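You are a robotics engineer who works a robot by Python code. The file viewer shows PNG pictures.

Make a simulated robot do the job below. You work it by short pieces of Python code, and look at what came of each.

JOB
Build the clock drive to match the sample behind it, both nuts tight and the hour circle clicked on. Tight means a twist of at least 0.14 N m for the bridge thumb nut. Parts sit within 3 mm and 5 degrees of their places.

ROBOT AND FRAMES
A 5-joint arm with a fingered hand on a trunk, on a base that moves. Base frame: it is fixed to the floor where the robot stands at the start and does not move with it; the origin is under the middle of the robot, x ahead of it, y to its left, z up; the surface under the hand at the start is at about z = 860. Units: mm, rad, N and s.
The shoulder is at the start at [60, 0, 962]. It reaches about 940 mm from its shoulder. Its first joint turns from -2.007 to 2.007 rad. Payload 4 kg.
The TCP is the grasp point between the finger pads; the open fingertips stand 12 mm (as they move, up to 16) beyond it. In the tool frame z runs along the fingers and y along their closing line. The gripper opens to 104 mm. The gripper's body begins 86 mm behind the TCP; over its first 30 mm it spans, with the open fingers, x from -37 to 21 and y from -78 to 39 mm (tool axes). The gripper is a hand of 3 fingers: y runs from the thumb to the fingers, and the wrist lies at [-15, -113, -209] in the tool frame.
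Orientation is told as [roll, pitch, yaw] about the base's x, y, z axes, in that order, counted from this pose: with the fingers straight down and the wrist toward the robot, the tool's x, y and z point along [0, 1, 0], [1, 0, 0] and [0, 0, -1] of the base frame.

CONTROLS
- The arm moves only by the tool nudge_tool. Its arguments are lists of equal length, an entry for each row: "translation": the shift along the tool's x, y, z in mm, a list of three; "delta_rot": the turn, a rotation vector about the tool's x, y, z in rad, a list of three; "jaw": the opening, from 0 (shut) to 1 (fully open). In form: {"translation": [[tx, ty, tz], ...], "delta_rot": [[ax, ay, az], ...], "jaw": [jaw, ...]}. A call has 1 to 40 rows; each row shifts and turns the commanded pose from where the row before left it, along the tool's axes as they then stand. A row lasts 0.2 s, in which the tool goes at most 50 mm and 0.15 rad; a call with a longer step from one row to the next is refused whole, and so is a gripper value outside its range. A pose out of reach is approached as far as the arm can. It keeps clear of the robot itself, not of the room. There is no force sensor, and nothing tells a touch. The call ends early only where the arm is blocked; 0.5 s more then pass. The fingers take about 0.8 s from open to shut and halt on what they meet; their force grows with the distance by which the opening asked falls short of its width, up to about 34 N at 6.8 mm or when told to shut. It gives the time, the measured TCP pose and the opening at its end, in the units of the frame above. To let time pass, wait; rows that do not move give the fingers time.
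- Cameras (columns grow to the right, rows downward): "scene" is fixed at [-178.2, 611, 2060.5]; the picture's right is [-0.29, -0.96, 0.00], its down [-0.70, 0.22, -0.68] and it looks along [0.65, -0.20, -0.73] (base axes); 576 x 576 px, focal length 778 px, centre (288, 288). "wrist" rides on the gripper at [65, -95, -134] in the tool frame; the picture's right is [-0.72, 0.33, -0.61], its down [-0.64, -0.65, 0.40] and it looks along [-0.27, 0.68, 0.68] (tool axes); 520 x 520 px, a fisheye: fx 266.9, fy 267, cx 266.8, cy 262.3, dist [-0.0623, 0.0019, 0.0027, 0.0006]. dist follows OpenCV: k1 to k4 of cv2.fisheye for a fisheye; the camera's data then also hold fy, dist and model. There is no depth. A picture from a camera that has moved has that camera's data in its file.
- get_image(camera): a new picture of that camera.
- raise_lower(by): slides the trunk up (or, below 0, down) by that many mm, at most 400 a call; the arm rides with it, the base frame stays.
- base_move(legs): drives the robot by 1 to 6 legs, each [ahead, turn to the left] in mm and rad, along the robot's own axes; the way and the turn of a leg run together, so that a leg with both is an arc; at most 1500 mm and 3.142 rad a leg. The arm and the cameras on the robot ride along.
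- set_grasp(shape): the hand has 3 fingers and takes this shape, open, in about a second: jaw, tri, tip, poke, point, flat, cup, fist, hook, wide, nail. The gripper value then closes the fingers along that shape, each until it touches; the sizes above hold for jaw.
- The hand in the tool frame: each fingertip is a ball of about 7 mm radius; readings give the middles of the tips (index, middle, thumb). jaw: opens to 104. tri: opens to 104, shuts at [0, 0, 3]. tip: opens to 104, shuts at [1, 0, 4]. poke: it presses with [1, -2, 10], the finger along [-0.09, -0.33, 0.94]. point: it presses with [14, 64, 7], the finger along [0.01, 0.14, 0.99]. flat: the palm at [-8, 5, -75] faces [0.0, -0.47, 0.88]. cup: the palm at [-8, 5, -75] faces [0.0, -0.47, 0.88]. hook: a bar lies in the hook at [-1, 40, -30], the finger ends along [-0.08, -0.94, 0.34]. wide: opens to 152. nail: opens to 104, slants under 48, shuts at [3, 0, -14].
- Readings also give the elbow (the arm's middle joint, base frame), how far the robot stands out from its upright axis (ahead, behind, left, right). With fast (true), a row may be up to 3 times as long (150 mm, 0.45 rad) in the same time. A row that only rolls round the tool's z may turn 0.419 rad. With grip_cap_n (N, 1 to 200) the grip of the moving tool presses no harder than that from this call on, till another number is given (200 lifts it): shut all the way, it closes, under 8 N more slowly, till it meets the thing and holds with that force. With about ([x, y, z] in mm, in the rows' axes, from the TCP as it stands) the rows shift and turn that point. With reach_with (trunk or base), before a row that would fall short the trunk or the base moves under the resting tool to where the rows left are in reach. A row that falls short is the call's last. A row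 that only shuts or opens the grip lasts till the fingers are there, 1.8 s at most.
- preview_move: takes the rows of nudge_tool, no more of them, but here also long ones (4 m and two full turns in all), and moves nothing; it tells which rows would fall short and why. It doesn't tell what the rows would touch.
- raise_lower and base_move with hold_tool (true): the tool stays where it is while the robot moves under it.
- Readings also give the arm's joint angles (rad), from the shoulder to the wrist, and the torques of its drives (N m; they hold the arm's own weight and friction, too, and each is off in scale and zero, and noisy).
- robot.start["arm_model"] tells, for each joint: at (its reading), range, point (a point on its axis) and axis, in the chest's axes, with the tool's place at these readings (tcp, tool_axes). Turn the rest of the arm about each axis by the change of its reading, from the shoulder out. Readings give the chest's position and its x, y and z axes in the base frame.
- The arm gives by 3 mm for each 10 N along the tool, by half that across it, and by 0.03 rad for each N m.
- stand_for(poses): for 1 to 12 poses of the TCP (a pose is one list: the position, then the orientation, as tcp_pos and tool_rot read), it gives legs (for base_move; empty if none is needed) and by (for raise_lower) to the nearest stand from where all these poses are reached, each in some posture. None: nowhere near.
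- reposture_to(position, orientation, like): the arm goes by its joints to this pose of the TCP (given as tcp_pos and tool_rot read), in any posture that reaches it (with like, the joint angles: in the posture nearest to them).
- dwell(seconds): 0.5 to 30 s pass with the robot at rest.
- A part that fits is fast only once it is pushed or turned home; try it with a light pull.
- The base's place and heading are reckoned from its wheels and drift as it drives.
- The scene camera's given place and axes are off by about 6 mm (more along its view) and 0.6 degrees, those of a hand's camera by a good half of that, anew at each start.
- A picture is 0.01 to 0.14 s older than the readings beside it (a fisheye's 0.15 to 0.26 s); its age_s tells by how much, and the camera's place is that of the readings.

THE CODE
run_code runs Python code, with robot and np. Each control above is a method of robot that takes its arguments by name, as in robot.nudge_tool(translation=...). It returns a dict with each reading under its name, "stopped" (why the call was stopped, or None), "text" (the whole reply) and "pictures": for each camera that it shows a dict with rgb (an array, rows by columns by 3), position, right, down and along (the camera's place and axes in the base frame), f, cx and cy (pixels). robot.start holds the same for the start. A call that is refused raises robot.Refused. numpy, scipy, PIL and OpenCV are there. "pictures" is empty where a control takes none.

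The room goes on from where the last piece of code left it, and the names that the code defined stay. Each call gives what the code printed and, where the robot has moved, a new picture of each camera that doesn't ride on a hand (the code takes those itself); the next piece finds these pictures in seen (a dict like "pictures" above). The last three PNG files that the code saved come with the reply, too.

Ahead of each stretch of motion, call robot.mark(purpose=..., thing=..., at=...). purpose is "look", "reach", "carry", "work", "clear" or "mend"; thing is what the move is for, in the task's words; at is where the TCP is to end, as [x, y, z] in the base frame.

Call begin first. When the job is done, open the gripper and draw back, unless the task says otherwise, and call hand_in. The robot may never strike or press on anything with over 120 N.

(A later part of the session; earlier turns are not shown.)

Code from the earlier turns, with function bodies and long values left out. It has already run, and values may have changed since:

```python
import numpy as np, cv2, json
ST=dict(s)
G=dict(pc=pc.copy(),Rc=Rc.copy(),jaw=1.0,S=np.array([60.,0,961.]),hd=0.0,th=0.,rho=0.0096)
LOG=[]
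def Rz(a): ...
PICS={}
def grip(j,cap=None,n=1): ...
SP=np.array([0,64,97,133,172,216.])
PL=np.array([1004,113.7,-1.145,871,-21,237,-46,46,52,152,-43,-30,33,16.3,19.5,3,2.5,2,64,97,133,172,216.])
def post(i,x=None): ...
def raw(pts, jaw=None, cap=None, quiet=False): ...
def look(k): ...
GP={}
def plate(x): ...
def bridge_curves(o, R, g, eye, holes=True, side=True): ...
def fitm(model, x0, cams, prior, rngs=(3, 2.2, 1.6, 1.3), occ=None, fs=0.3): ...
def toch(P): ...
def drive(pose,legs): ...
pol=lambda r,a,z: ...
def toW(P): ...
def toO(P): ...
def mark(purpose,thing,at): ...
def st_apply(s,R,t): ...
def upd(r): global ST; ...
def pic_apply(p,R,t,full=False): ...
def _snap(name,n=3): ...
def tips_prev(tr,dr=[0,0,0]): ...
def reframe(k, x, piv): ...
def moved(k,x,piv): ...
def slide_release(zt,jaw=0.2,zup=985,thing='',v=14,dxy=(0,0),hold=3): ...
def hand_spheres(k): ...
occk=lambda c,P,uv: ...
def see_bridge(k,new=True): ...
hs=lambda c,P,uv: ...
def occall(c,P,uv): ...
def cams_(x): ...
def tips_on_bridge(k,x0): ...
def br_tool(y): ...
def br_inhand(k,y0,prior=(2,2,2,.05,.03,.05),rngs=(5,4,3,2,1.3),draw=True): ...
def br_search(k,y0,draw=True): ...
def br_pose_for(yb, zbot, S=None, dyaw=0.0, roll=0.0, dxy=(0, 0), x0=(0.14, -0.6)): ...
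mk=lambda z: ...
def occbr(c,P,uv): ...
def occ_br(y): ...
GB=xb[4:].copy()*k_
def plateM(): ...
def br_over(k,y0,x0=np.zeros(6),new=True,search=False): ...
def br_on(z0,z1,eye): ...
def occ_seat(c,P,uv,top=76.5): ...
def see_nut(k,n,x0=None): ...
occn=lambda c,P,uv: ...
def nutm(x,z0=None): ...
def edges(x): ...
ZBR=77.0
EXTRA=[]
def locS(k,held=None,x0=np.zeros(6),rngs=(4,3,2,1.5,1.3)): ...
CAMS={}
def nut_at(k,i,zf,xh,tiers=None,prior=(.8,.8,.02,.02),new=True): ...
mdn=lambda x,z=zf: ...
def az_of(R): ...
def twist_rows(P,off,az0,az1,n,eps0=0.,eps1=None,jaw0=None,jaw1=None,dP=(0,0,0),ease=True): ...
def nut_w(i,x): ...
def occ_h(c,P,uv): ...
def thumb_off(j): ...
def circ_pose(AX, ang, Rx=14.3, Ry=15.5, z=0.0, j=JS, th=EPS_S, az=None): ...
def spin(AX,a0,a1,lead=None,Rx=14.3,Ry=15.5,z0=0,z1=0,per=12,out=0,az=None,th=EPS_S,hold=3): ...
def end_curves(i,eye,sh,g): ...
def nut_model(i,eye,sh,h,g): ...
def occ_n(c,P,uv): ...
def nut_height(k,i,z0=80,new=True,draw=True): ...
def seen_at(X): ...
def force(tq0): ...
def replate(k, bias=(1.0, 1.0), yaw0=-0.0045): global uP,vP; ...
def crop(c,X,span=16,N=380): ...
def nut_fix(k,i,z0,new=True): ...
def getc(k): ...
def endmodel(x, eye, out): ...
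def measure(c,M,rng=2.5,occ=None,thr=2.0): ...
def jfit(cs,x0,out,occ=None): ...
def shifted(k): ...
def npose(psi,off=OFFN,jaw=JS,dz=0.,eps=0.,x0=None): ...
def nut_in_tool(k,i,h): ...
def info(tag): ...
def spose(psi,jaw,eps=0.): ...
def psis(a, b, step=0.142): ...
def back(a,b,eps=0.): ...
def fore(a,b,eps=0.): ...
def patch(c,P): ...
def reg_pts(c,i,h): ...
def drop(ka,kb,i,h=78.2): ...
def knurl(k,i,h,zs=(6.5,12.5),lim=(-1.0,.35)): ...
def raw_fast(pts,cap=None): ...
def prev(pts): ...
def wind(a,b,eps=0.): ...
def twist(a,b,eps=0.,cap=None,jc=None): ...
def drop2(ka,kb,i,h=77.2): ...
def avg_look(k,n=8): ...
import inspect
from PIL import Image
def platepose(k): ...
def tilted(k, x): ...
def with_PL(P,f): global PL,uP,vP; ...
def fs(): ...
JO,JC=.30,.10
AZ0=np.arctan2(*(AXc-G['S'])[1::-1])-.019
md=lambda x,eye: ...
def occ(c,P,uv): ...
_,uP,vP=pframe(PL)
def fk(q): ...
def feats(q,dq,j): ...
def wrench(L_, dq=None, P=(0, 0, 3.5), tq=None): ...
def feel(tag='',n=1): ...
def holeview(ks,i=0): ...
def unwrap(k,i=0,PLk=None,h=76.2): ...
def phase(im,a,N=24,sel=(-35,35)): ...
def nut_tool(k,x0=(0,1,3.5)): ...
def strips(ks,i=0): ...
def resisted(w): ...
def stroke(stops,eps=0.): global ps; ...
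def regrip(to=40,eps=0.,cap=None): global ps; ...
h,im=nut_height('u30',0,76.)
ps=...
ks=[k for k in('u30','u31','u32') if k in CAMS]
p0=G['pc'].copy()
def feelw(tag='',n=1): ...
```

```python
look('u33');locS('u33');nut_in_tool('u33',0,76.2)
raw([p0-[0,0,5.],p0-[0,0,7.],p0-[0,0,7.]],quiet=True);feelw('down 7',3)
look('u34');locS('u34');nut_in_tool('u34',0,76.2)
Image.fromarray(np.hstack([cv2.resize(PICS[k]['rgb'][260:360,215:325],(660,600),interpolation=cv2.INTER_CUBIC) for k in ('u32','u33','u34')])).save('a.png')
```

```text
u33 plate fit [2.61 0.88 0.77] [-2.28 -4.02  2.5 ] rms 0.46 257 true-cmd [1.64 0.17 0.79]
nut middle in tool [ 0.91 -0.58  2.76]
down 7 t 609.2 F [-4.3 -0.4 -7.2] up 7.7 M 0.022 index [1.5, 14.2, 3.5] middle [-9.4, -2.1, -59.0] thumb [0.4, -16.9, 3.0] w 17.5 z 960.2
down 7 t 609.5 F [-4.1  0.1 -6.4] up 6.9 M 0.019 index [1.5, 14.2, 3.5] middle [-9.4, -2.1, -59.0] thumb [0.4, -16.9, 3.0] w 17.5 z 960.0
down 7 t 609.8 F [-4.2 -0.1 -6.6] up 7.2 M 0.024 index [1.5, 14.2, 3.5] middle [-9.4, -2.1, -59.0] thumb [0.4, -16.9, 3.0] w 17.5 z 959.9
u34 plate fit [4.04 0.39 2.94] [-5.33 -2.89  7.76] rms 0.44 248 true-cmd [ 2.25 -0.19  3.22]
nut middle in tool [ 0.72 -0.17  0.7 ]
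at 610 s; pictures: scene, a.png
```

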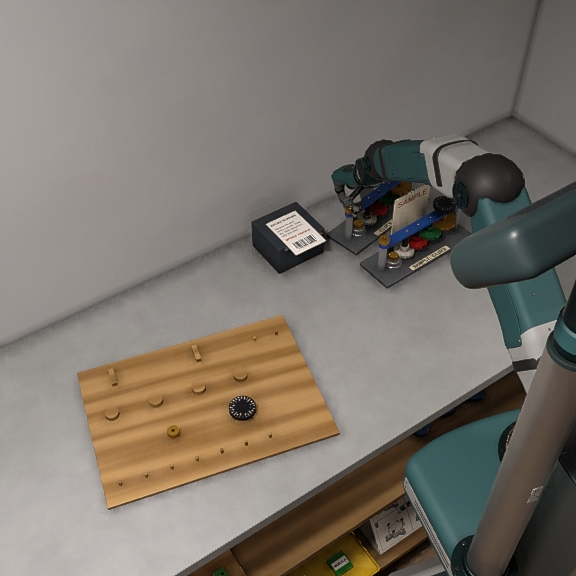

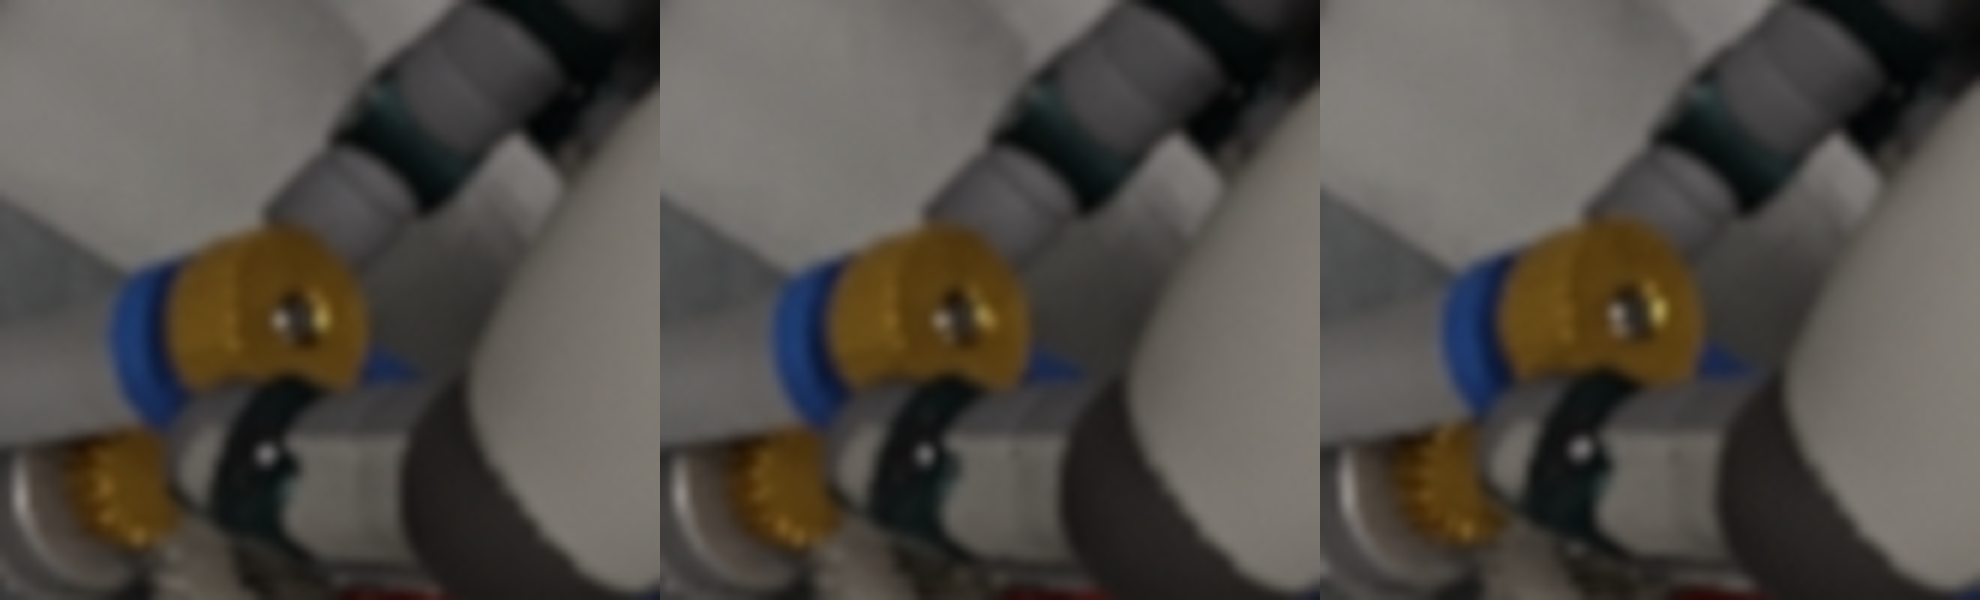

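```python
def sp(p,dz=0.,dx=0.,jaw=None,eps=0.):
    r=spose(p,JC if jaw is None else jaw,eps);az=AZ0+np.radians(p);r[0]+=-np.sin(az)*dx;r[1]+=np.cos(az)*dx;r[2]+=dz;return r
raw([sp(8,-5),sp(3,-3),sp(-2,-1.5),sp(-2,-1.5)],quiet=True);ps=-2;w=feelw('psi -2',2)
if np.hypot(*w[:2])<6 and ST['fingertips'][2][0]>-6:
    raw([sp(-7,-1),sp(-12,-1),sp(-16,-1),sp(-16,-1)],quiet=True);ps=-16;w=feelw('psi -16',2)
```

```text
psi -2 t 610.8 F [-2.5 -1.6 -0.3] up 0.2 M 0.069 index [-0.6, 13.7, 4.1] middle [-9.4, -2.1, -59.0] thumb [0.3, -16.4, 2.3] w 18.3 z 959.6
psi -2 t 611.4 F [ 2.4 -0.8  0.9] up -0.9 M 0.049 index [-0.6, 13.7, 4.1] middle [-9.4, -2.1, -59.0] thumb [4.6, -16.4, 3.7] w 17.4 z 961.3
psi -16 t 612.4 F [6.4 0.1 2.3] up -0.9 M 0.087 index [1.1, 14.4, 4.6] middle [-9.4, -2.1, -59.0] thumb [2.8, -16.3, 2.4] w 18.1 z 961.0
psi -16 t 612.6 F [ 6.6 -0.4  1.9] up -0.5 M 0.031 index [1.1, 14.4, 4.6] middle [-9.4, -2.1, -59.0] thumb [2.8, -16.3, 2.4] w 18.1 z 961.0
at 613 s; pictures: scene
```

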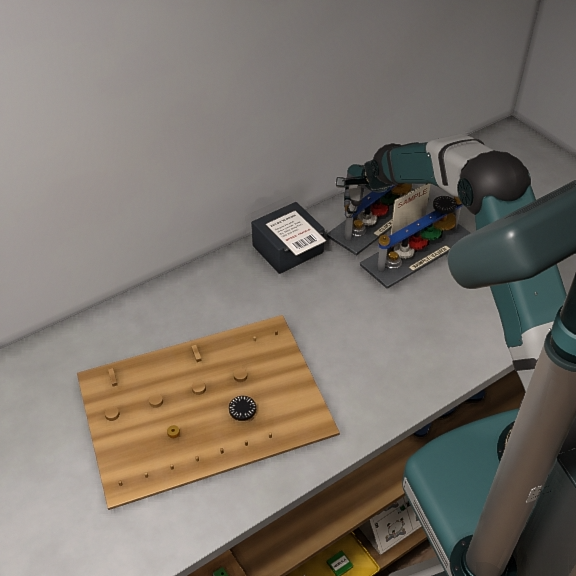

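```python
raw([sp(-16,-1,1.5),sp(-16,-1,3.),sp(-16,-1,3.)],quiet=True);w=feelw('dx 3',3)
look('u35')
Image.fromarray(np.hstack([cv2.resize(PICS[k]['rgb'][260:360,215:325],(880,800),interpolation=cv2.INTER_CUBIC) for k in ('u34','u35')])).save('a.png')
```

```text
dx 3 t 613.3 F [ 4.6 -0.7  2.2] up -1.2 M 0.027 index [1.1, 14.4, 4.6] middle [-9.4, -2.1, -59.0] thumb [1.1, -15.8, 2.4] w 18.1 z 960.9
dx 3 t 613.6 F [ 4.4 -0.3  2.4] up -1.5 M 0.084 index [1.1, 14.4, 4.6] middle [-9.4, -2.1, -59.0] thumb [1.1, -15.8, 2.4] w 18.1 z 960.9
dx 3 t 613.9 F [ 4.1 -0.5  2.2] up -1.3 M 0.021 index [1.1, 14.4, 4.6] middle [-9.4, -2.1, -59.0] thumb [1.1, -15.8, 2.4] w 18.1 z 960.9
at 614 s; pictures: scene, a.png
```

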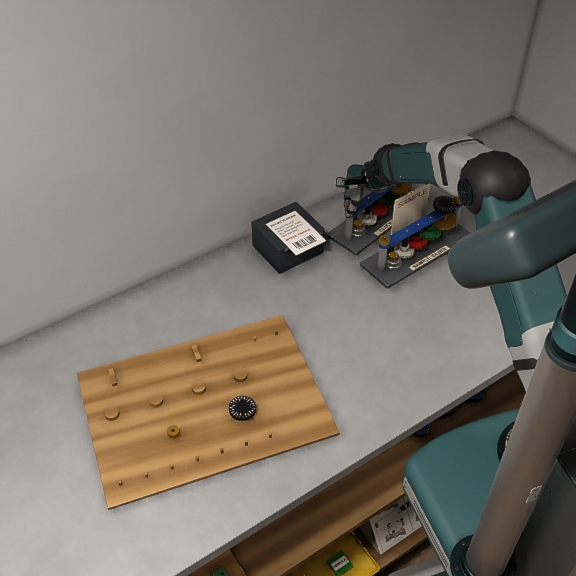

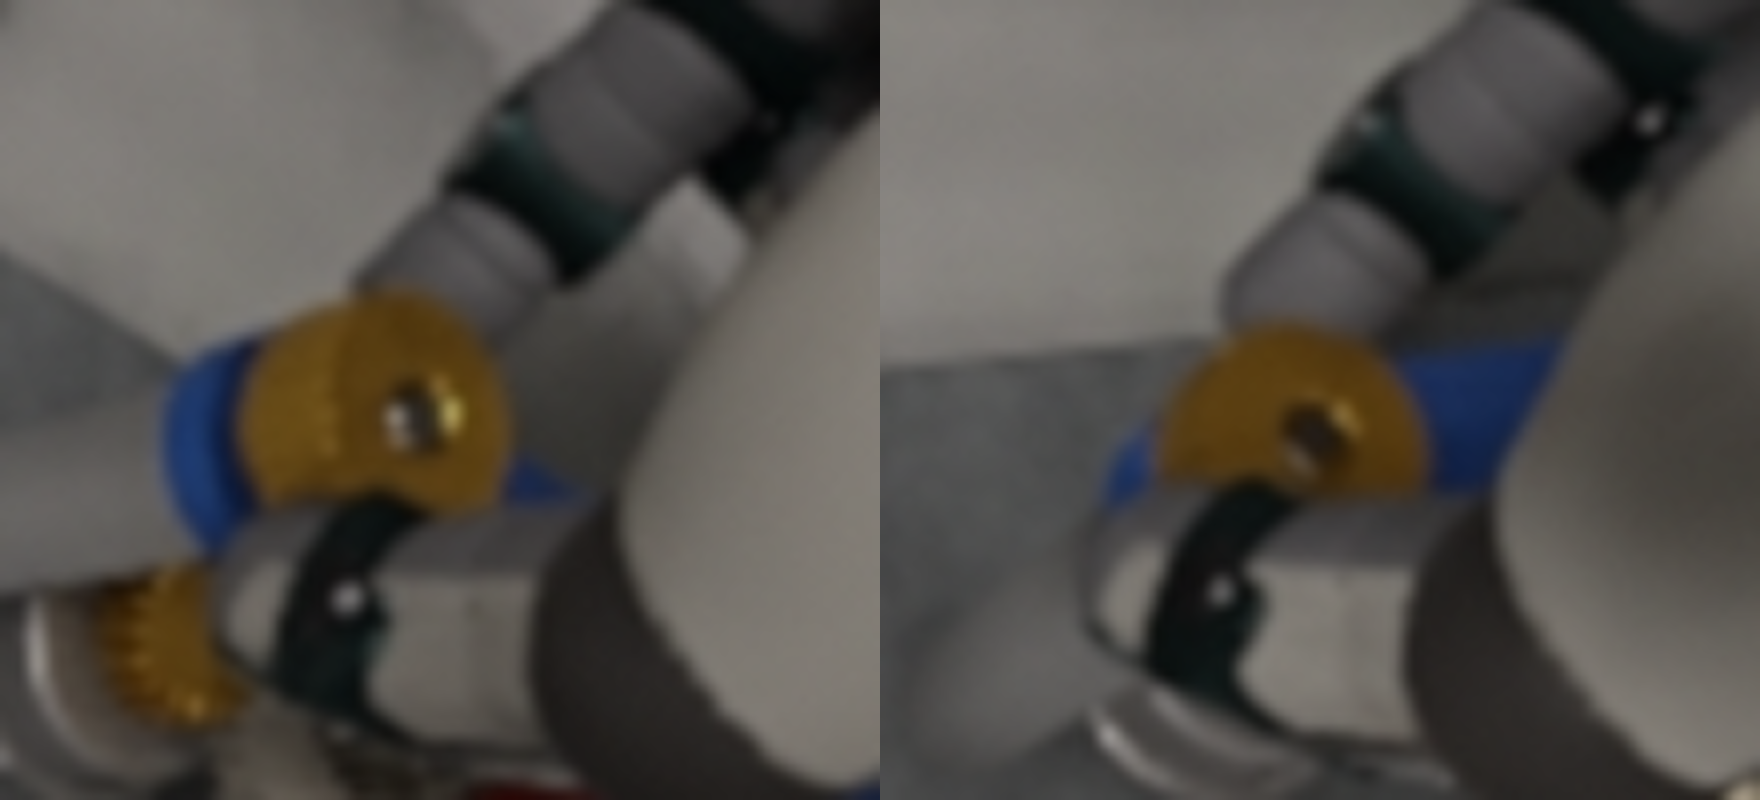

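```python
raw([sp(-16,.5,4),sp(-16,2,4.5),sp(-16,3,4.5),sp(-16,3,4.5)],quiet=True);w=feelw('up 3',4)
look('u36')
Image.fromarray(np.hstack([cv2.resize(PICS[k]['rgb'][260:360,215:325],(880,800),interpolation=cv2.INTER_CUBIC) for k in ('u35','u36')])).save('a.png')
```

```text
up 3 t 614.8 F [ 0.4 -1.4  6.3] up -6.1 M 0.026 index [0.7, 12.9, 3.8] middle [-9.4, -2.1, -59.0] thumb [0.2, -16.0, 2.3] w 17.5 z 962.5
up 3 t 615.1 F [ 0.7 -1.7  6.7] up -6.4 M -0.010 index [0.7, 12.9, 3.8] middle [-9.4, -2.1, -59.0] thumb [0.2, -16.0, 2.3] w 17.5 z 962.7
up 3 t 615.4 F [ 0.7 -1.4  7.1] up -6.8 M -0.024 index [0.7, 12.9, 3.8] middle [-9.4, -2.1, -59.0] thumb [0.2, -16.0, 2.3] w 17.5 z 962.7
up 3 t 615.7 F [ 0.6 -1.2  7.2] up -6.9 M -0.000 index [0.7, 12.9, 3.8] middle [-9.4, -2.1, -59.0] thumb [0.2, -16.0, 2.3] w 17.5 z 962.7
at 616 s; pictures: scene, a.png
```

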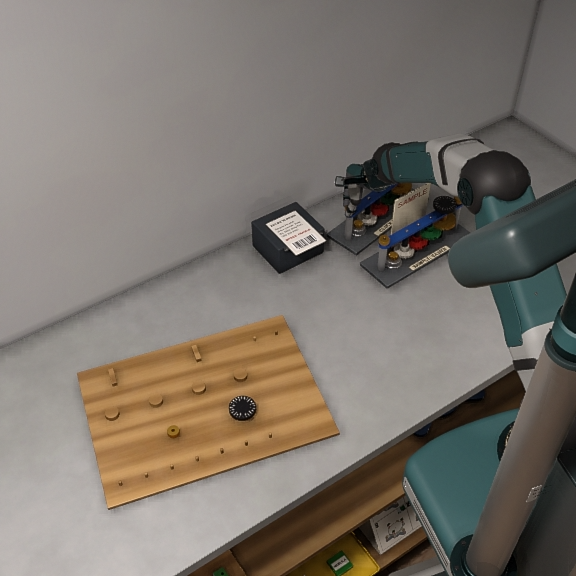

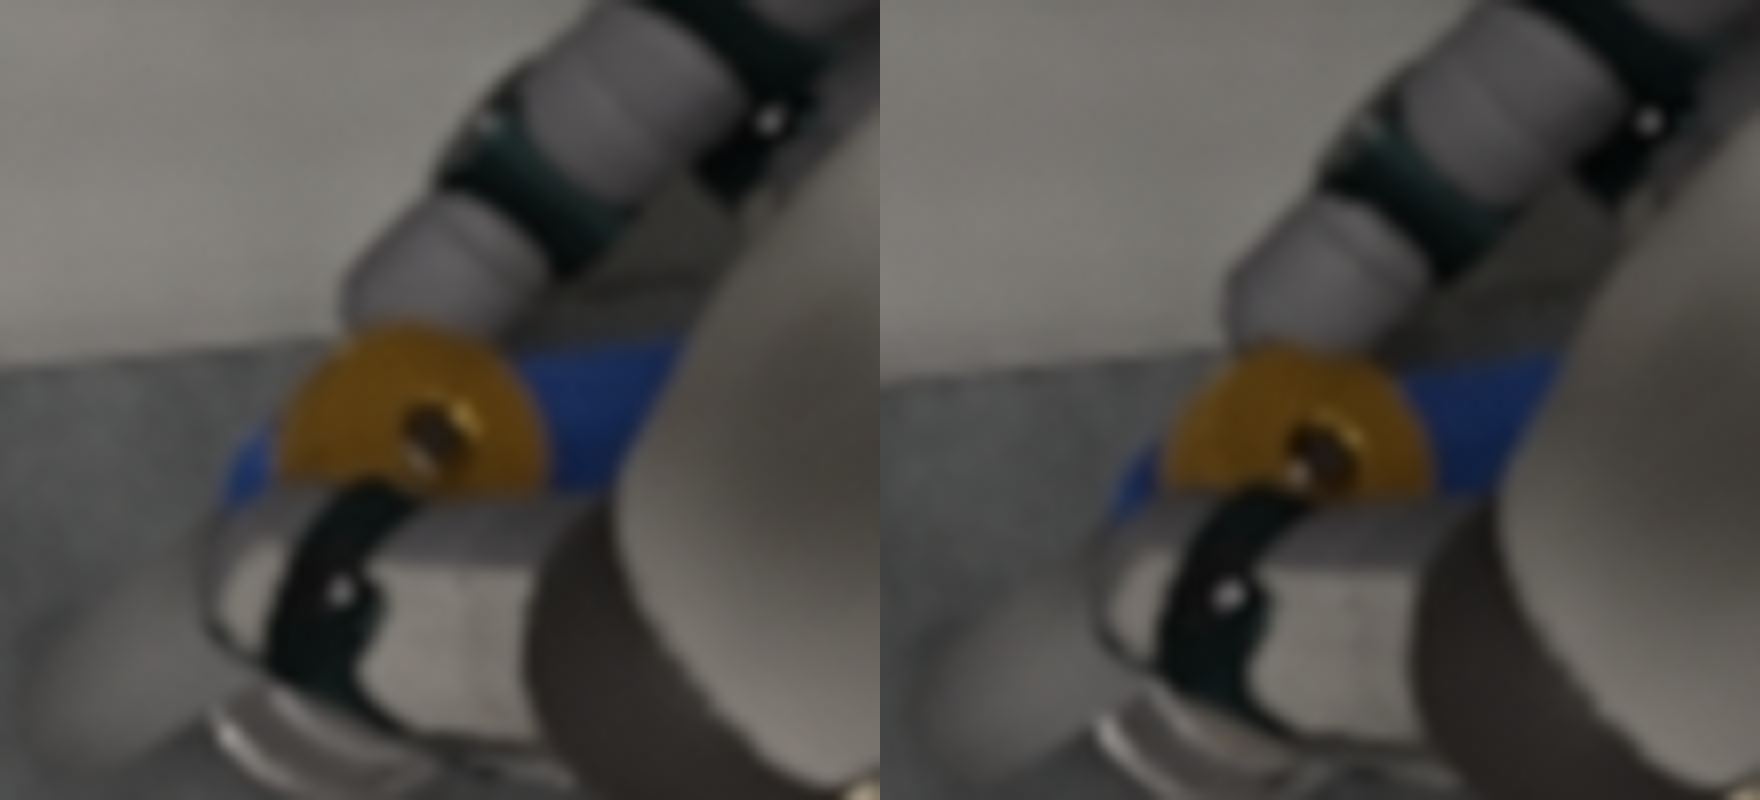

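```python
raw([sp(-16,1,4),sp(-16,-.5,3),sp(-16,-.5,2,JO)],quiet=True)
wind(-16,28);ps=28;raw([G['pc']],quiet=True);feelw('open');h,im=nut_height('u37',0,76.);e=nut_in_tool('u37',0,h);print(nut_tool('u37'));strips(['u30','u32','u37']);holeview(['u30','u37'])
```

```text
open t 619.7 F [ 0.7 -0.6 -1.6] up 1.2 M 0.008 index [-0.2, 22.3, 4.4] middle [-9.3, -3.3, -47.2] thumb [0.6, -24.7, 2.8] w 32.2 z 963.5
u37 plate fit [1.67 0.03 0.57] [-0.81  1.47  4.31] rms 0.49 300 true-cmd [-0.42  0.2   0.05]
u37 nut foot over plate 76.44 shift [0.45 0.36] sd [0.15 0.11 0.14] rms 0.42 100
nut middle in tool [0.14 1.87 4.4 ]
(array([0.96, 0.77, 2.81]), array([0.38, 0.61, 0.82]))
u30 view az 223.2 phase 7.3 amp 1.3 left part 7.7 amp 0.5
u32 view az 213.8 phase 5.3 amp 0.9 left part 3.6 amp 0.4
u37 view az 223.1 phase 3.7 amp 1.4 left part 2.6 amp 0.5
at 620 s; pictures: scene, b.png, a.png
```

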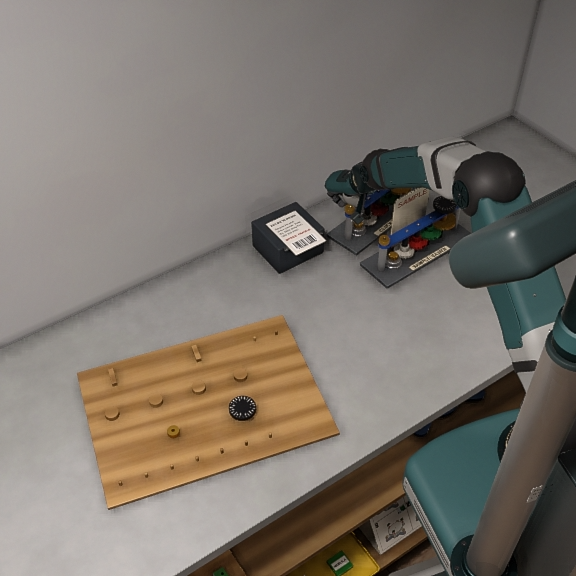

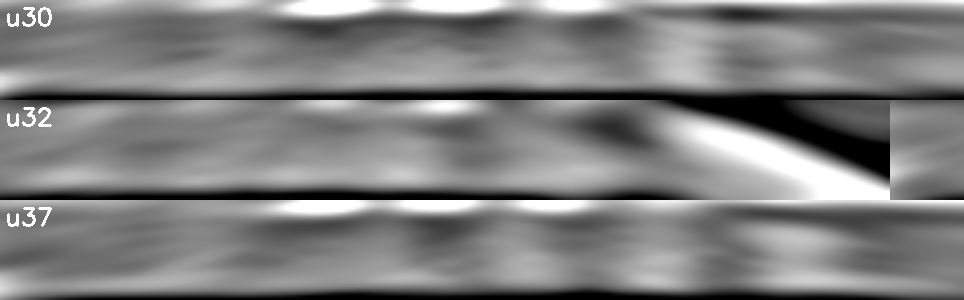

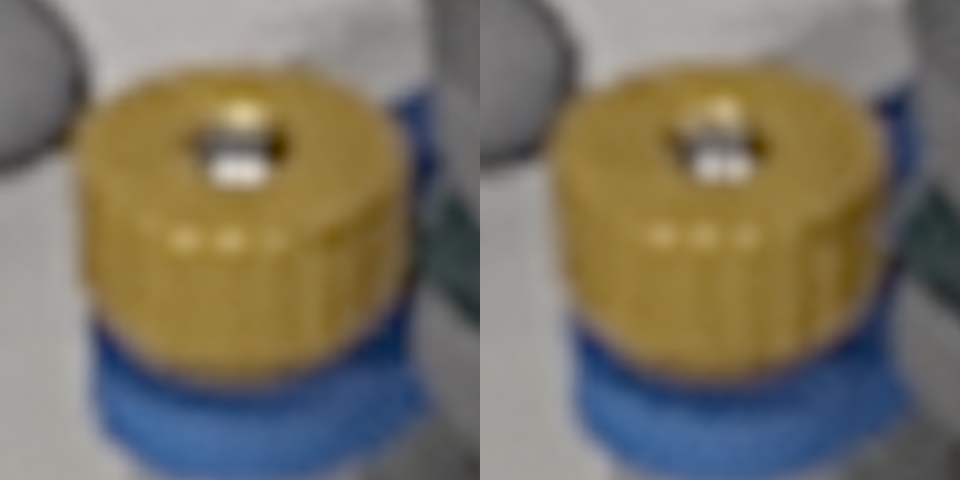

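```python
for i,L_ in enumerate(LOG):
    if L_['time_s']<400:
        f,m,fw,sd=wrench(L_)
        if np.linalg.norm(f)>3.0:
            for L2 in LOG[i-1:i+2]:
                f2=wrench(L2)[0];print('  ' if L2 is not L_ else '* ',round(L2['time_s'],1),L2['shape'],L2['gripper_width'],np.round(L2['tcp_pos'],1),'F',f2.round(1),L2['fingertips'])
            print()
print(robot.start.keys());print(robot.start['text'][:3000])
```

```text
3.0 jaw 103.6 [ 532.6  130.9 1200.9] F [-0.8 -0.8 -1. ] [[5.6, 58.1, 2.5], [-11.6, 58.9, 3.7], [-0.1, -58.3, 1.6]]
*  5.3 jaw 103.6 [ 533.9  131.3 1200.7] F [-0.4  2.2  2.3] [[5.6, 58.1, 2.5], [-11.6, 58.9, 3.7], [-0.1, -58.3, 1.6]]
   6.9 jaw 103.6 [ 682.   133.3 1201.3] F [-0.  -0.1 -0.2] [[5.6, 58.1, 2.5], [-11.6, 58.9, 3.7], [-0.1, -58.3, 1.6]]

   25.4 jaw 6.3 [1019.7   85.5  914.9] F [-0.4  0.2  0.7] [[6.4, 9.8, 4.9], [-11.2, 7.0, 2.6], [0.2, -13.6, 3.1]]
*  26.4 jaw 6.3 [1019.5   85.1  902.2] F [-0.7 -1.3 -5. ] [[5.4, 9.9, 3.6], [-11.2, 7.0, 2.6], [0.2, -15.4, 3.6]]
   27.4 jaw 6.3 [1019.3   84.9  902.1] F [ 1.3 -0.5 -7.2] [[6.9, 8.4, 4.2], [-11.5, 5.9, 2.7], [0.2, -15.4, 3.6]]

   26.4 jaw 6.3 [1019.5   85.1  902.2] F [-0.7 -1.3 -5. ] [[5.4, 9.9, 3.6], [-11.2, 7.0, 2.6], [0.2, -15.4, 3.6]]
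*  27.4 jaw 6.3 [1019.3   84.9  902.1] F [ 1.3 -0.5 -7.2] [[6.9, 8.4, 4.2], [-11.5, 5.9, 2.7], [0.2, -15.4, 3.6]]
   28.3 jaw 5.9 [1016.8   83.5  903.5] F [ 0.2  1.2 -0.3] [[6.7, 10.0, 3.3], [-10.7, 7.3, 4.2], [-0.6, -14.0, 3.0]]

   28.3 jaw 5.9 [1016.8   83.5  903.5] F [ 0.2  1.2 -0.3] [[6.7, 10.0, 3.3], [-10.7, 7.3, 4.2], [-0.6, -14.0, 3.0]]
*  30.0 jaw 5.9 [1015.4   84.2  903. ] F [ 1.1 -1.3 -5.3] [[6.1, 9.1, 3.9], [-11.1, 7.1, 3.3], [-1.8, -14.6, 2.7]]
   30.7 jaw 4.7 [1016.7   84.5  903.3] F [-1.   0.  -1.1] [[7.0, 9.7, 5.1], [-11.3, 8.1, 3.2], [-0.7, -13.3, 2.4]]

   30.7 jaw 4.7 [1016.7   84.5  903.3] F [-1.   0.  -1.1] [[7.0, 9.7, 5.1], [-11.3, 8.1, 3.2], [-0.7, -13.3, 2.4]]
*  32.2 jaw 5.1 [1018.1   86.2  900.7] F [-1.3 -2.5 -2. ] [[4.2, 10.2, 5.4], [-10.6, 6.6, 4.3], [1.0, -14.2, 3.0]]
   33.4 jaw 26.9 [1018.6   87.7  900. ] F [0.1 0.1 0.1] [[5.7, 20.9, 4.3], [-10.2, 21.3, 3.6], [0.2, -22.2, 3.2]]

   131.4 jaw 9.3 [1026.8   56.7  958.1] F [ 1.  -0.6  0.3] [[7.3, 11.8, 3.7], [-10.9, 10.5, 3.1], [-0.8, -13.1, 3.5]]
*  133.9 jaw 9.9 [1027.6   57.5  909.2] F [ 2.5 -3.4 -2. ] [[7.3, 11.8, 3.7], [-10.9, 10.5, 3.1], [-0.4, -14.3, 3.2]]
   135.1 jaw 25.4 [1028.2   54.9  909.5] F [ 0.   0.  -0.3] [[5.9, 19.1, 4.3], [-11.4, 18.4, 4.4], [-0.5, -20.4, 3.5]]

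   150.5 jaw 10.8 [1044.2   25.5  974.1] F [0.1 0.2 0.4] [[7.4, 10.5, 4.0], [-11.0, 11.2, 3.2], [0.6, -13.8, 2.6]]
*  152.8 jaw 11.0 [1043.4   28.2  968.8] F [  1.1  -1.2 -13.9] [[5.5, 11.6, 3.8], [-11.3, 9.8, 3.0], [0.6, -13.8, 2.6]]
   154.1 jaw 10.7 [1042.6   26.5  972.5] F [ 0.2 -0.   0.2] [[5.3, 12.1, 4.3], [-11.1, 11.3, 3.4], [-0.7, -13.6, 1.6]]

   240.3 jaw 6.8 [1026.1   55.3  987. ] F [-0.1  0.1 -0. ] [[5.5, 10.4, 4.1], [-10.8, 9.5, 2.7], [1.0, -11.4, 3.3]]
*  242.0 jaw 7.1 [1027.7   55.   978.7] F [-0.7  0.7 -4.7] [[5.7, 9.2, 3.3], [-10.5, 10.5, 3.1], [1.0, -11.4, 3.3]]
   243.5 jaw 7.6 [1026.4   55.9  980.4] F [ 0. -0. -0.] [[5.7, 9.2, 3.3], [-10.5, 10.5, 3.1], [1.0, -11.4, 3.3]]

   393.7 tip 19.0 [1044.    17.5  952.8] F [0.5 0.2 0.9] [[0.6, 15.0, 4.4], [-7.8, -1.9, -57.6], [0.2, -15.5, 1.5]]
*  395.4 tip 19.0 [1045.    18.5  949.2] F [-1.1 -0.5 -3. ] [[0.6, 15.0, 4.4], [-7.8, -1.9, -57.6], [-1.2, -16.4, 1.8]]
   396.7 tip 38.2 [1044.8   19.2  947.3] F [0.1 0.3 0.5] [[0.8, 24.9, 3.6], [-9.5, -3.5, -47.6], [0.2, -26.2, 3.6]]

dict_keys(['stopped', 'text', 'time_s', 'tcp_pos', 'tool_rot', 'gripper_width', 'shape', 'fingertips', 'joint angles', 'joint torques', 'elbow', 'trunk travel left (down, up)', 'robot x, y, heading', 'stands out', 'chest position', 'chest axes', 'pictures', 'arm_model'])
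time_s: 0.0
tcp_pos: [587.5, -333.5, 1202.5]
tool_rot: [0.005, 0.001, -0.595]
gripper_width: 103.6
shape: jaw
fingertips: [[5.6, 58.1, 2.5], [-11.6, 58.9, 3.7], [-0.1, -58.3, 1.6]]
joint angles: [0.588, 0.504, 0.0, 0.67, 0.0, 1.319, 0.009]
joint torques: [0.88, -19.92, -0.41, -6.23, -0.08, -0.85, -0.04]
elbow: [223.5, -106.0, 1242.6]
trunk travel left (down, up): [-475.0, 515.0]
robot x, y, heading: [-0.2, 3.0, 0.003]
stands out: [650.0, 286.0, 326.0, 392.0]
chest position: [-0.1, -0.1, 960.8]
chest axes: [[1.0, 0.0, 0.0], [0.0, 1.0, 0.0], [0.0, 0.0, 1.0]]
at 620 s; pictures: none, as the robot has not moved
```

```python
def near(P,tol=4.5): return [(k,np.round(p['pc'],1)) for k,p in PICS.items() if 'pc' in p and np.linalg.norm(p['pc'][:2]-np.array(P[:2]))<tol and abs(p['pc'][2]-P[2])<25]
print(near([1043.4,26.5,968]))
print([ (round(L_['time_s'],1),np.round(L_['tcp_pos'],1)) for L_ in LOG if 140<L_['time_s']<165])
```

```text
[('a7', array([1042.4,   25.1,  980.8])), ('a8', array([1040. ,   25.7,  975.3])), ('a9', array([1040.3,   24.2,  963.3])), ('a10', array([1040.3,   24.2,  985. ])), ('f3', array([1042.4,   27.5,  972.5])), ('f4', array([1041.9,   27.7,  958. ])), ('f5', array([1041.4,   27.9,  970.5])), ('f6', array([1040.1,   28.9,  970.5])), ('f7', array([1041.6,   29.2,  970.5])), ('f8', array([1041.8,   30.3,  970.5])), ('f9', array([1041.5,   29.9,  963.5])), ('f11', array([1041.5,   29.9,  985. ])), ('i3', array([1039.9,   26.3,  975.6])), ('i4', array([1040.9,   26.2,  965.9]))]
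[(142.3, array([674.8, 679.8, 897.6])), (143.0, array([674.8, 681.6, 896.6])), (144.3, array([674.8, 681.8, 896.2])), (144.8, array([674.9, 681.8, 896.3])), (150.5, array([1044.2,   25.5,  974.1])), (152.8, array([1043.4,   28.2,  968.8])), (154.1, array([1042.6,   26.5,  972.5])), (155.4, array([1039.3,   27.1,  972.1])), (156.7, array([1042. ,   28.4,  971.9])), (158.0, array([1042.7,   30.1,  973. ])), (159.8, array([1042.2,   28.7,  965.2])), (162.3, array([1041.6,   29. ,  917.8])), (163.4, array([1041.9,   29.7,  917.7]))]
at 620 s; pictures: none, as the robot has not moved
```

```python
Image.fromarray(np.hstack([cv2.resize((255*(PICS[k]['f32'][265:385,205:315]/255)**.7).astype(np.uint8),(660,720),interpolation=cv2.INTER_CUBIC) for k in ('f3','f4','f5')])).save('a.png')
```

```text
at 620 s; pictures: a.png
```

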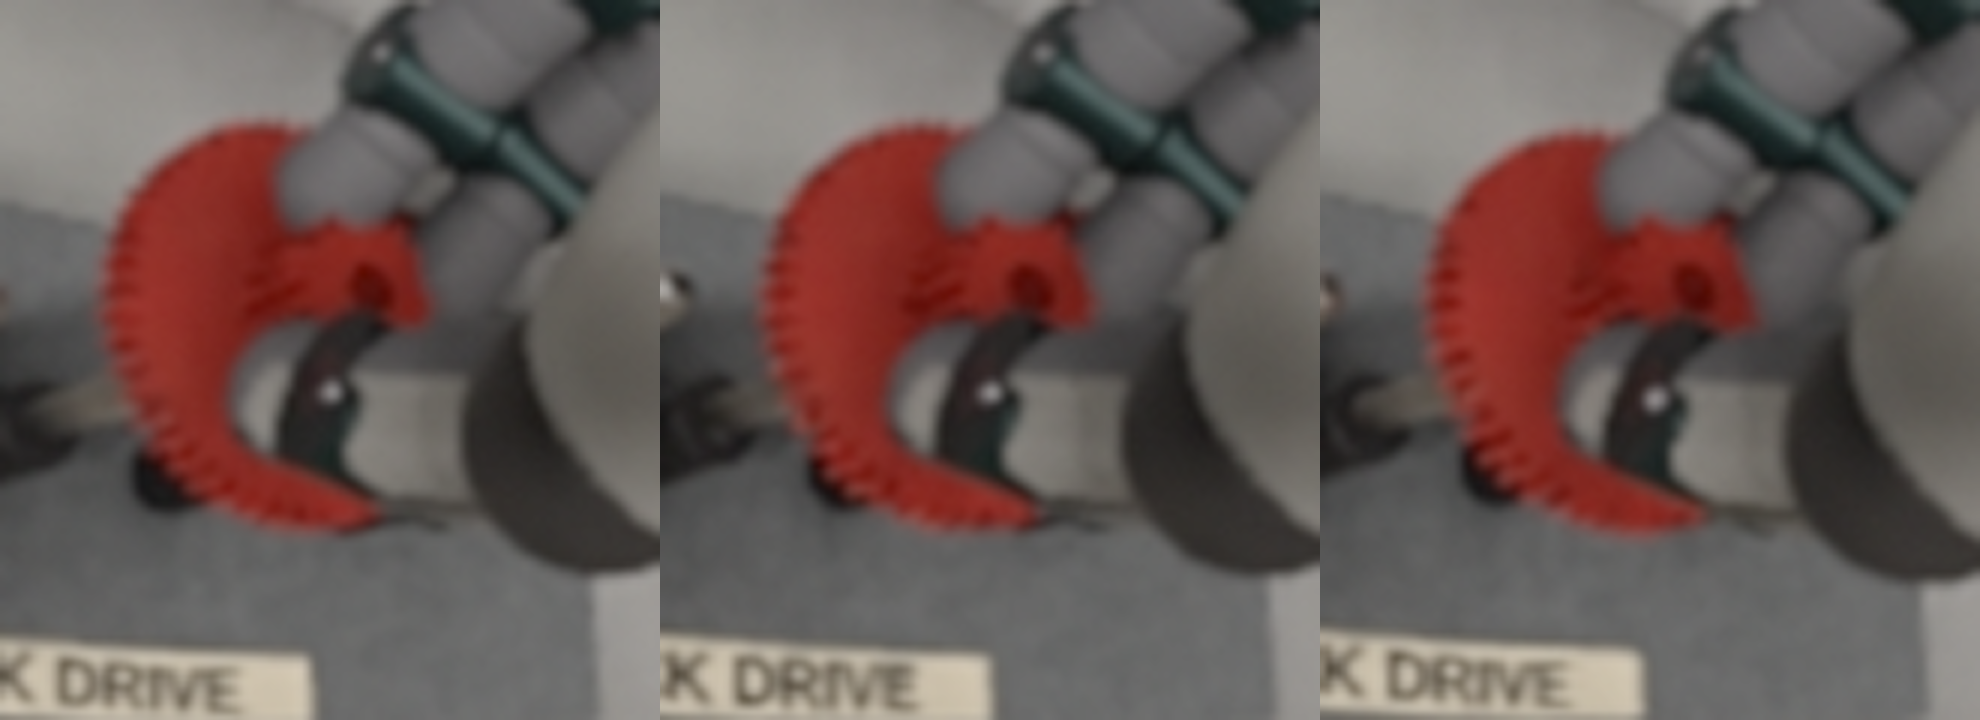

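```python
mark('work','bridge thumb nut',npose(4)[:3])
raw([sp(28,-.5,1.,.22)],quiet=True,cap=19)
grip(0.,cap=19);feelw('grip',4)
raw([sp(p,-.5,1.,0.) for p in (24,18,13,13)],quiet=True);ps=13;w=feelw('psi 13',3)
look('u38');locS('u38');nut_in_tool('u38',0,76.2);strips(['u37','u38'])
```

```text
grip t 621.3 w 21.7 [[2.2, 15.7, 2.8], [-8.9, -4.0, -54.5], [1.0, -15.8, 1.7]]
grip t 621.3 F [ 0.3 -0.7 -0.7] up 0.5 M -0.055 index [2.2, 15.7, 2.8] middle [-8.9, -4.0, -54.5] thumb [1.0, -15.8, 1.7] w 21.7 z 962.4
grip t 621.8 F [ 0.1 -0.1  0.3] up -0.3 M -0.080 index [2.2, 15.7, 2.8] middle [-9.1, -3.3, -57.3] thumb [1.0, -15.8, 1.7] w 21.6 z 962.4
grip t 622.1 F [ 0.1 -0.1  0.1] up -0.2 M -0.051 index [2.2, 15.7, 2.8] middle [-9.0, -1.9, -58.0] thumb [1.0, -15.8, 1.7] w 21.5 z 962.4
grip t 622.4 F [ 0.  -0.2 -0. ] up 0.0 M -0.041 index [2.2, 15.7, 2.8] middle [-9.0, -1.9, -58.0] thumb [1.0, -15.8, 1.7] w 21.5 z 962.4
psi 13 t 623.4 F [-0.2 -2.1  1.3] up -1.2 M 0.054 index [1.5, 13.9, 3.3] middle [-9.0, -1.9, -58.0] thumb [-2.1, -16.4, 1.8] w 20.7 z 963.5
psi 13 t 623.8 F [-0.2 -2.5  1.3] up -1.2 M -0.028 index [1.5, 13.9, 3.3] middle [-9.0, -1.9, -58.0] thumb [-2.1, -16.4, 1.8] w 20.6 z 963.6
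psi 13 t 624.1 F [-2.  -2.4 -0.1] up 0.4 M 0.017 index [1.5, 13.9, 3.3] middle [-9.0, -1.9, -58.0] thumb [-2.1, -16.4, 1.8] w 20.0 z 963.6
u38 plate fit [1.99 1.04 1.43] [0.03 0.41 3.3 ] rms 0.42 260 true-cmd [0.43 0.7  1.03]
nut middle in tool [-1.11  0.89  5.26]
u37 view az 223.1 phase 3.7 amp 1.4 left part 2.6 amp 0.5
u38 view az 214.5 phase 3.1 amp 0.9 left part 5.3 amp 0.8
at 624 s; pictures: scene, b.png
```

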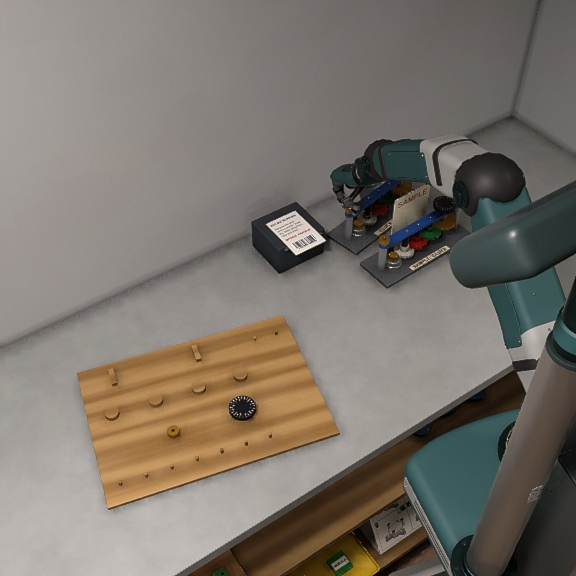

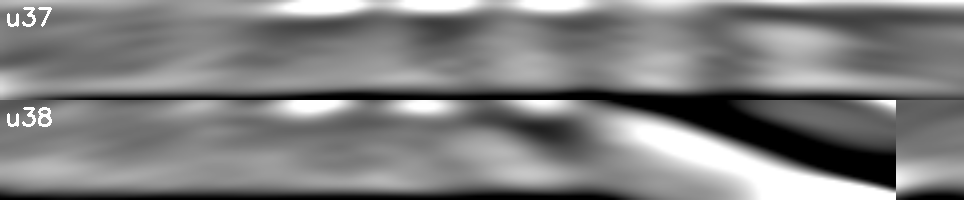

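```python
raw([sp(p,-1.,1.,0.) for p in (9,4,0,0)],quiet=True);ps=0;w=feelw('psi 0',3)
look('u39')
Image.fromarray(np.hstack([cv2.resize(PICS[k]['rgb'][260:360,215:325],(880,800),interpolation=cv2.INTER_CUBIC) for k in ('u38','u39')])).save('a.png')
```

```text
psi 0 t 625.4 F [ 8.9  2.5 -1.1] up 1.1 M 0.024 index [3.9, 3.3, 0.9] middle [-9.0, -1.9, -58.0] thumb [9.2, 1.9, -1.9] w 9.7 z 963.1
psi 0 t 626.1 F [ 4.9  0.2 -2.2] up 2.2 M -0.026 index [3.2, 6.8, 2.4] middle [-8.6, -4.7, -50.9] thumb [11.0, 3.2, -0.7] w 3.8 z 963.8
psi 0 t 626.8 F [ 2.8  2.1 -0.8] up 0.8 M -0.035 index [0.9, 6.7, 3.1] middle [-8.4, -4.3, -52.8] thumb [10.0, 4.0, -0.8] w 3.9 z 963.8
at 627 s; pictures: scene, a.png
```

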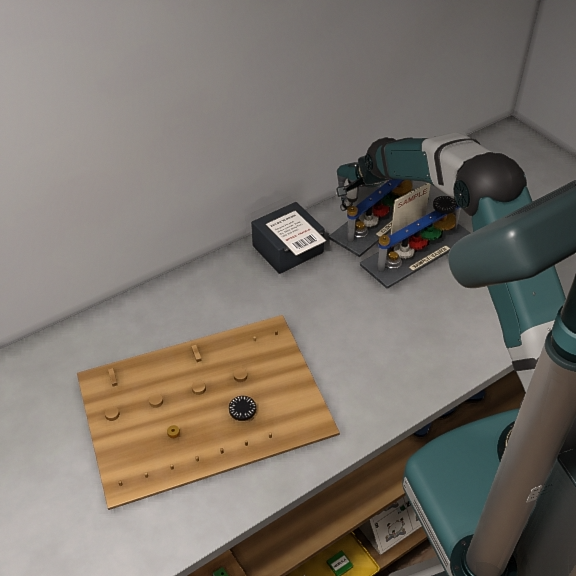

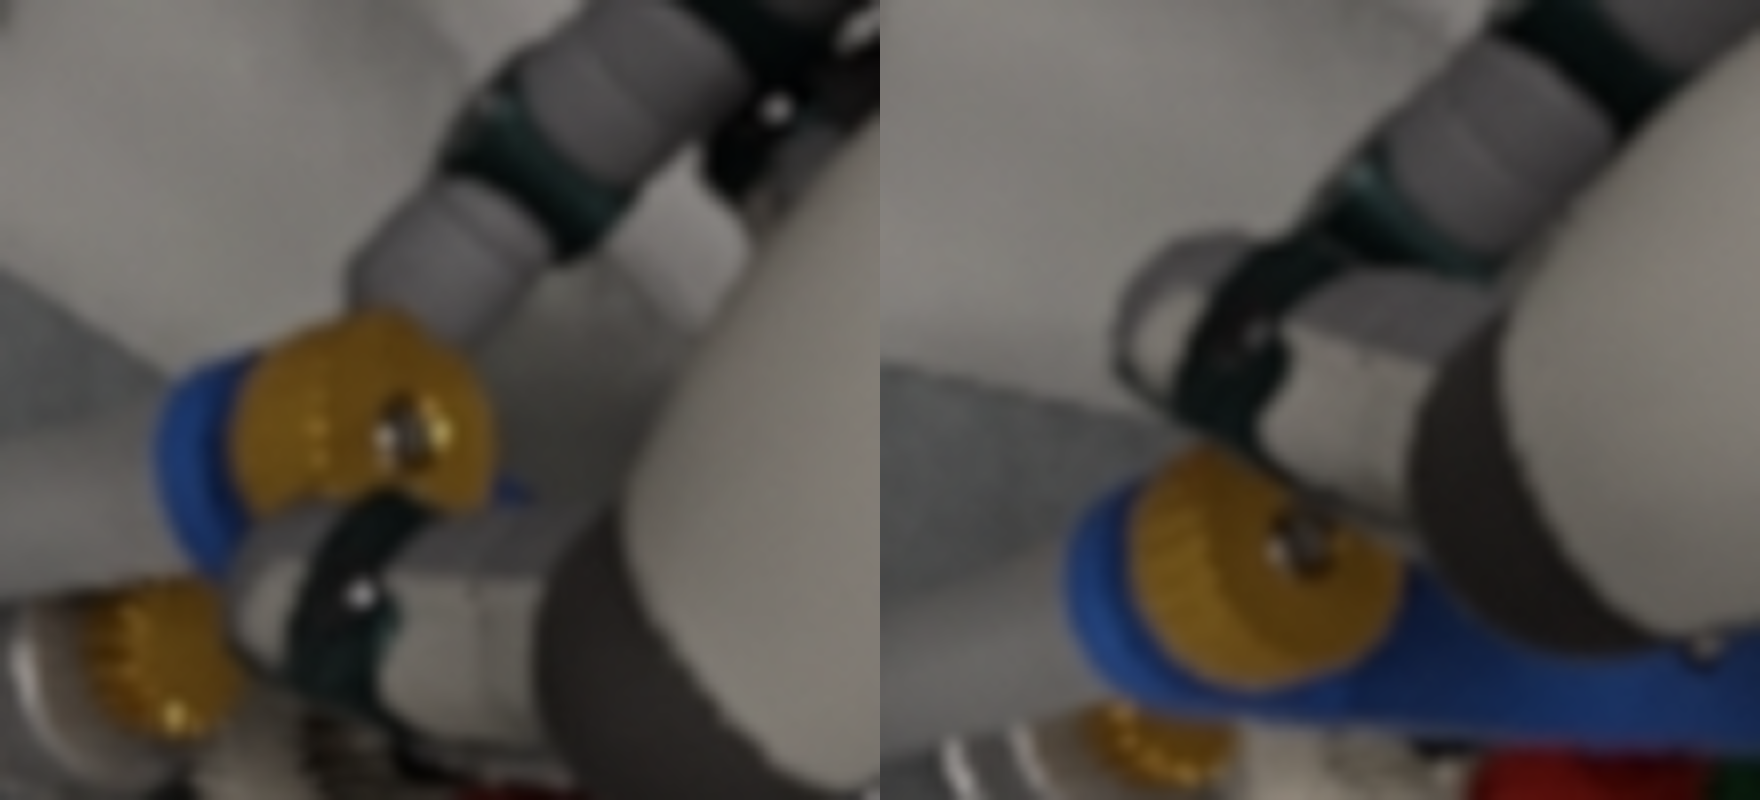

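```python
k='u39';M=plate(PL)+EXTRA
md=lambda x,eye:M+bridge_curves(post(0)+[0,0,ZBR]-uP*.4,Rz(PL[2]),GB,eye)
def occ(c,P,uv): return occ_seat(c,P,uv,ZBR)|((uv[:,0]>375)&(uv[:,1]>195)&(uv[:,1]<330+(uv[:,0]-375)*1.1))|((uv[:,0]>243)&(uv[:,0]<375)&(uv[:,1]<345)&(uv[:,1]<315+(uv[:,0]-250)*.7))
for x0_ in ([-5,-5,.03,0,0,0],[-8,-8,.05,0,0,0],[0,0,0,.08,0,0]):
    x,sd,rms,n=fitm(md,x0_,lambda x:[tilted(k,x)[0]],[5,5,.03,.1,.003,1],occ=occ,rngs=(7,5,4,3,2,1.5,1.3));print(x[[0,1,5]],np.degrees(x[2:5]),rms,n)
c,T=tilted(k,x);Pn=T(post(0)+[0,0,85.3]);print('nut now',Pn,'moved',Pn-post(0)-[0,0,85.3],'in tool',G['Rc'].T@(Pn-G['pc']-[1,1.4,-1]));XT=x.copy()
print(GP['red']);print(SP);print(near([1027,55,980]))
print([(k,np.round(p['pc'],1)) for k,p in PICS.items() if k in('f0','f1','f2')])
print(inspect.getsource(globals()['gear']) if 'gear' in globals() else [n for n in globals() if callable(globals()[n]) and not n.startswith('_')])
```

```text
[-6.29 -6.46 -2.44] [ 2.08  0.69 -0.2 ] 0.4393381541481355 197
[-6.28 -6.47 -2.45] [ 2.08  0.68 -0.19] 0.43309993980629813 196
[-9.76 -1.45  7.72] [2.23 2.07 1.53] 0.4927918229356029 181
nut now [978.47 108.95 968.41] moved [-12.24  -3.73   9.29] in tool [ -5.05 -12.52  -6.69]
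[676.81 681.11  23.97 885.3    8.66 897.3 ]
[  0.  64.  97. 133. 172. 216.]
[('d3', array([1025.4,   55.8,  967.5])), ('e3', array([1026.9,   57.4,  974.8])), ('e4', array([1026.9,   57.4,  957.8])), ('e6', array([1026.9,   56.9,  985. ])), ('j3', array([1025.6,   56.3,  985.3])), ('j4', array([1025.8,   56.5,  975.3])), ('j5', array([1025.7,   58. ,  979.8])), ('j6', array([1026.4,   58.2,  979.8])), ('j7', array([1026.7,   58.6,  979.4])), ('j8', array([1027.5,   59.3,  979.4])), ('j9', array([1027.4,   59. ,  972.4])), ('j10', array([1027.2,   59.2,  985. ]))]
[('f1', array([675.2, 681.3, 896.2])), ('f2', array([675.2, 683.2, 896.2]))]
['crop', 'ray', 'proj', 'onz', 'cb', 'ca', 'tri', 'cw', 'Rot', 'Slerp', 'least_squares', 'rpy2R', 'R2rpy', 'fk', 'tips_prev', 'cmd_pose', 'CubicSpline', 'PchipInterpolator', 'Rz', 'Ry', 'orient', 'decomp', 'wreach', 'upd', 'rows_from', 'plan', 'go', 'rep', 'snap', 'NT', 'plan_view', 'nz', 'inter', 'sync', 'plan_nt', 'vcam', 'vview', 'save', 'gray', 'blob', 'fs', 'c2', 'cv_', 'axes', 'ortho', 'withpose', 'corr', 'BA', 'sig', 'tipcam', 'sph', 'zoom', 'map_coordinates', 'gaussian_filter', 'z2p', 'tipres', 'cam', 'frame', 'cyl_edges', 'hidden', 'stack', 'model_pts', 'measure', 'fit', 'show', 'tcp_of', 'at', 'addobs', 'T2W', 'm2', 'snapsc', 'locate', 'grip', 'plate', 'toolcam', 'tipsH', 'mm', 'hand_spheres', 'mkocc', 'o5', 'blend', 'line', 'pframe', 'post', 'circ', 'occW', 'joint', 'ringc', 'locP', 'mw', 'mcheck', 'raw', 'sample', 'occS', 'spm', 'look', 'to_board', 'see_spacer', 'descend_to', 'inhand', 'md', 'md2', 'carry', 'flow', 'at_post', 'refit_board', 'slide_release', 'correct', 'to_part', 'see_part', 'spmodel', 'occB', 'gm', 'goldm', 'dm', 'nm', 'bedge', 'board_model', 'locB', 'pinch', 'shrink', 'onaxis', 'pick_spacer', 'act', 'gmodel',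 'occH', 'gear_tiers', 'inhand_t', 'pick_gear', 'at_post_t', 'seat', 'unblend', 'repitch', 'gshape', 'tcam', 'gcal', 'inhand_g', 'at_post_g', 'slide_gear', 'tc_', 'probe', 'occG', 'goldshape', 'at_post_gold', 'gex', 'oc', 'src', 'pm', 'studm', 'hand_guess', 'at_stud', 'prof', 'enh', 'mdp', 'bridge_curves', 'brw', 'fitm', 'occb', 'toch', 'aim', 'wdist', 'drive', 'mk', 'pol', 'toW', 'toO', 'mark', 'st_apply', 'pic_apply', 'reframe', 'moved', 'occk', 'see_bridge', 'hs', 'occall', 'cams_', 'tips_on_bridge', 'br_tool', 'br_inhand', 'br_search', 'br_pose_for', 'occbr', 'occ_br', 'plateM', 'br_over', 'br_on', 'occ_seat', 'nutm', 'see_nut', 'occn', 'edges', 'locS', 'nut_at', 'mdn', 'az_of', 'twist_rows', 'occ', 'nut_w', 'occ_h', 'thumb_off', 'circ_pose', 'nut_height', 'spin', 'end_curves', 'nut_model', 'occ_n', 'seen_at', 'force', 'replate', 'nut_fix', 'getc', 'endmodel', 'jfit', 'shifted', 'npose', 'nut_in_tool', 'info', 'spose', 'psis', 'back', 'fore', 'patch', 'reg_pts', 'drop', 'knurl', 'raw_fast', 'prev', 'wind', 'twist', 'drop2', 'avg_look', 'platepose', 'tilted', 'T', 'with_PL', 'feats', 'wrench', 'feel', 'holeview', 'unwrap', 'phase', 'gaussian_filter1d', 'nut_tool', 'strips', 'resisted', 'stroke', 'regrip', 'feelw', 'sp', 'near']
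at 627 s; pictures: none, as the robot has not moved
```

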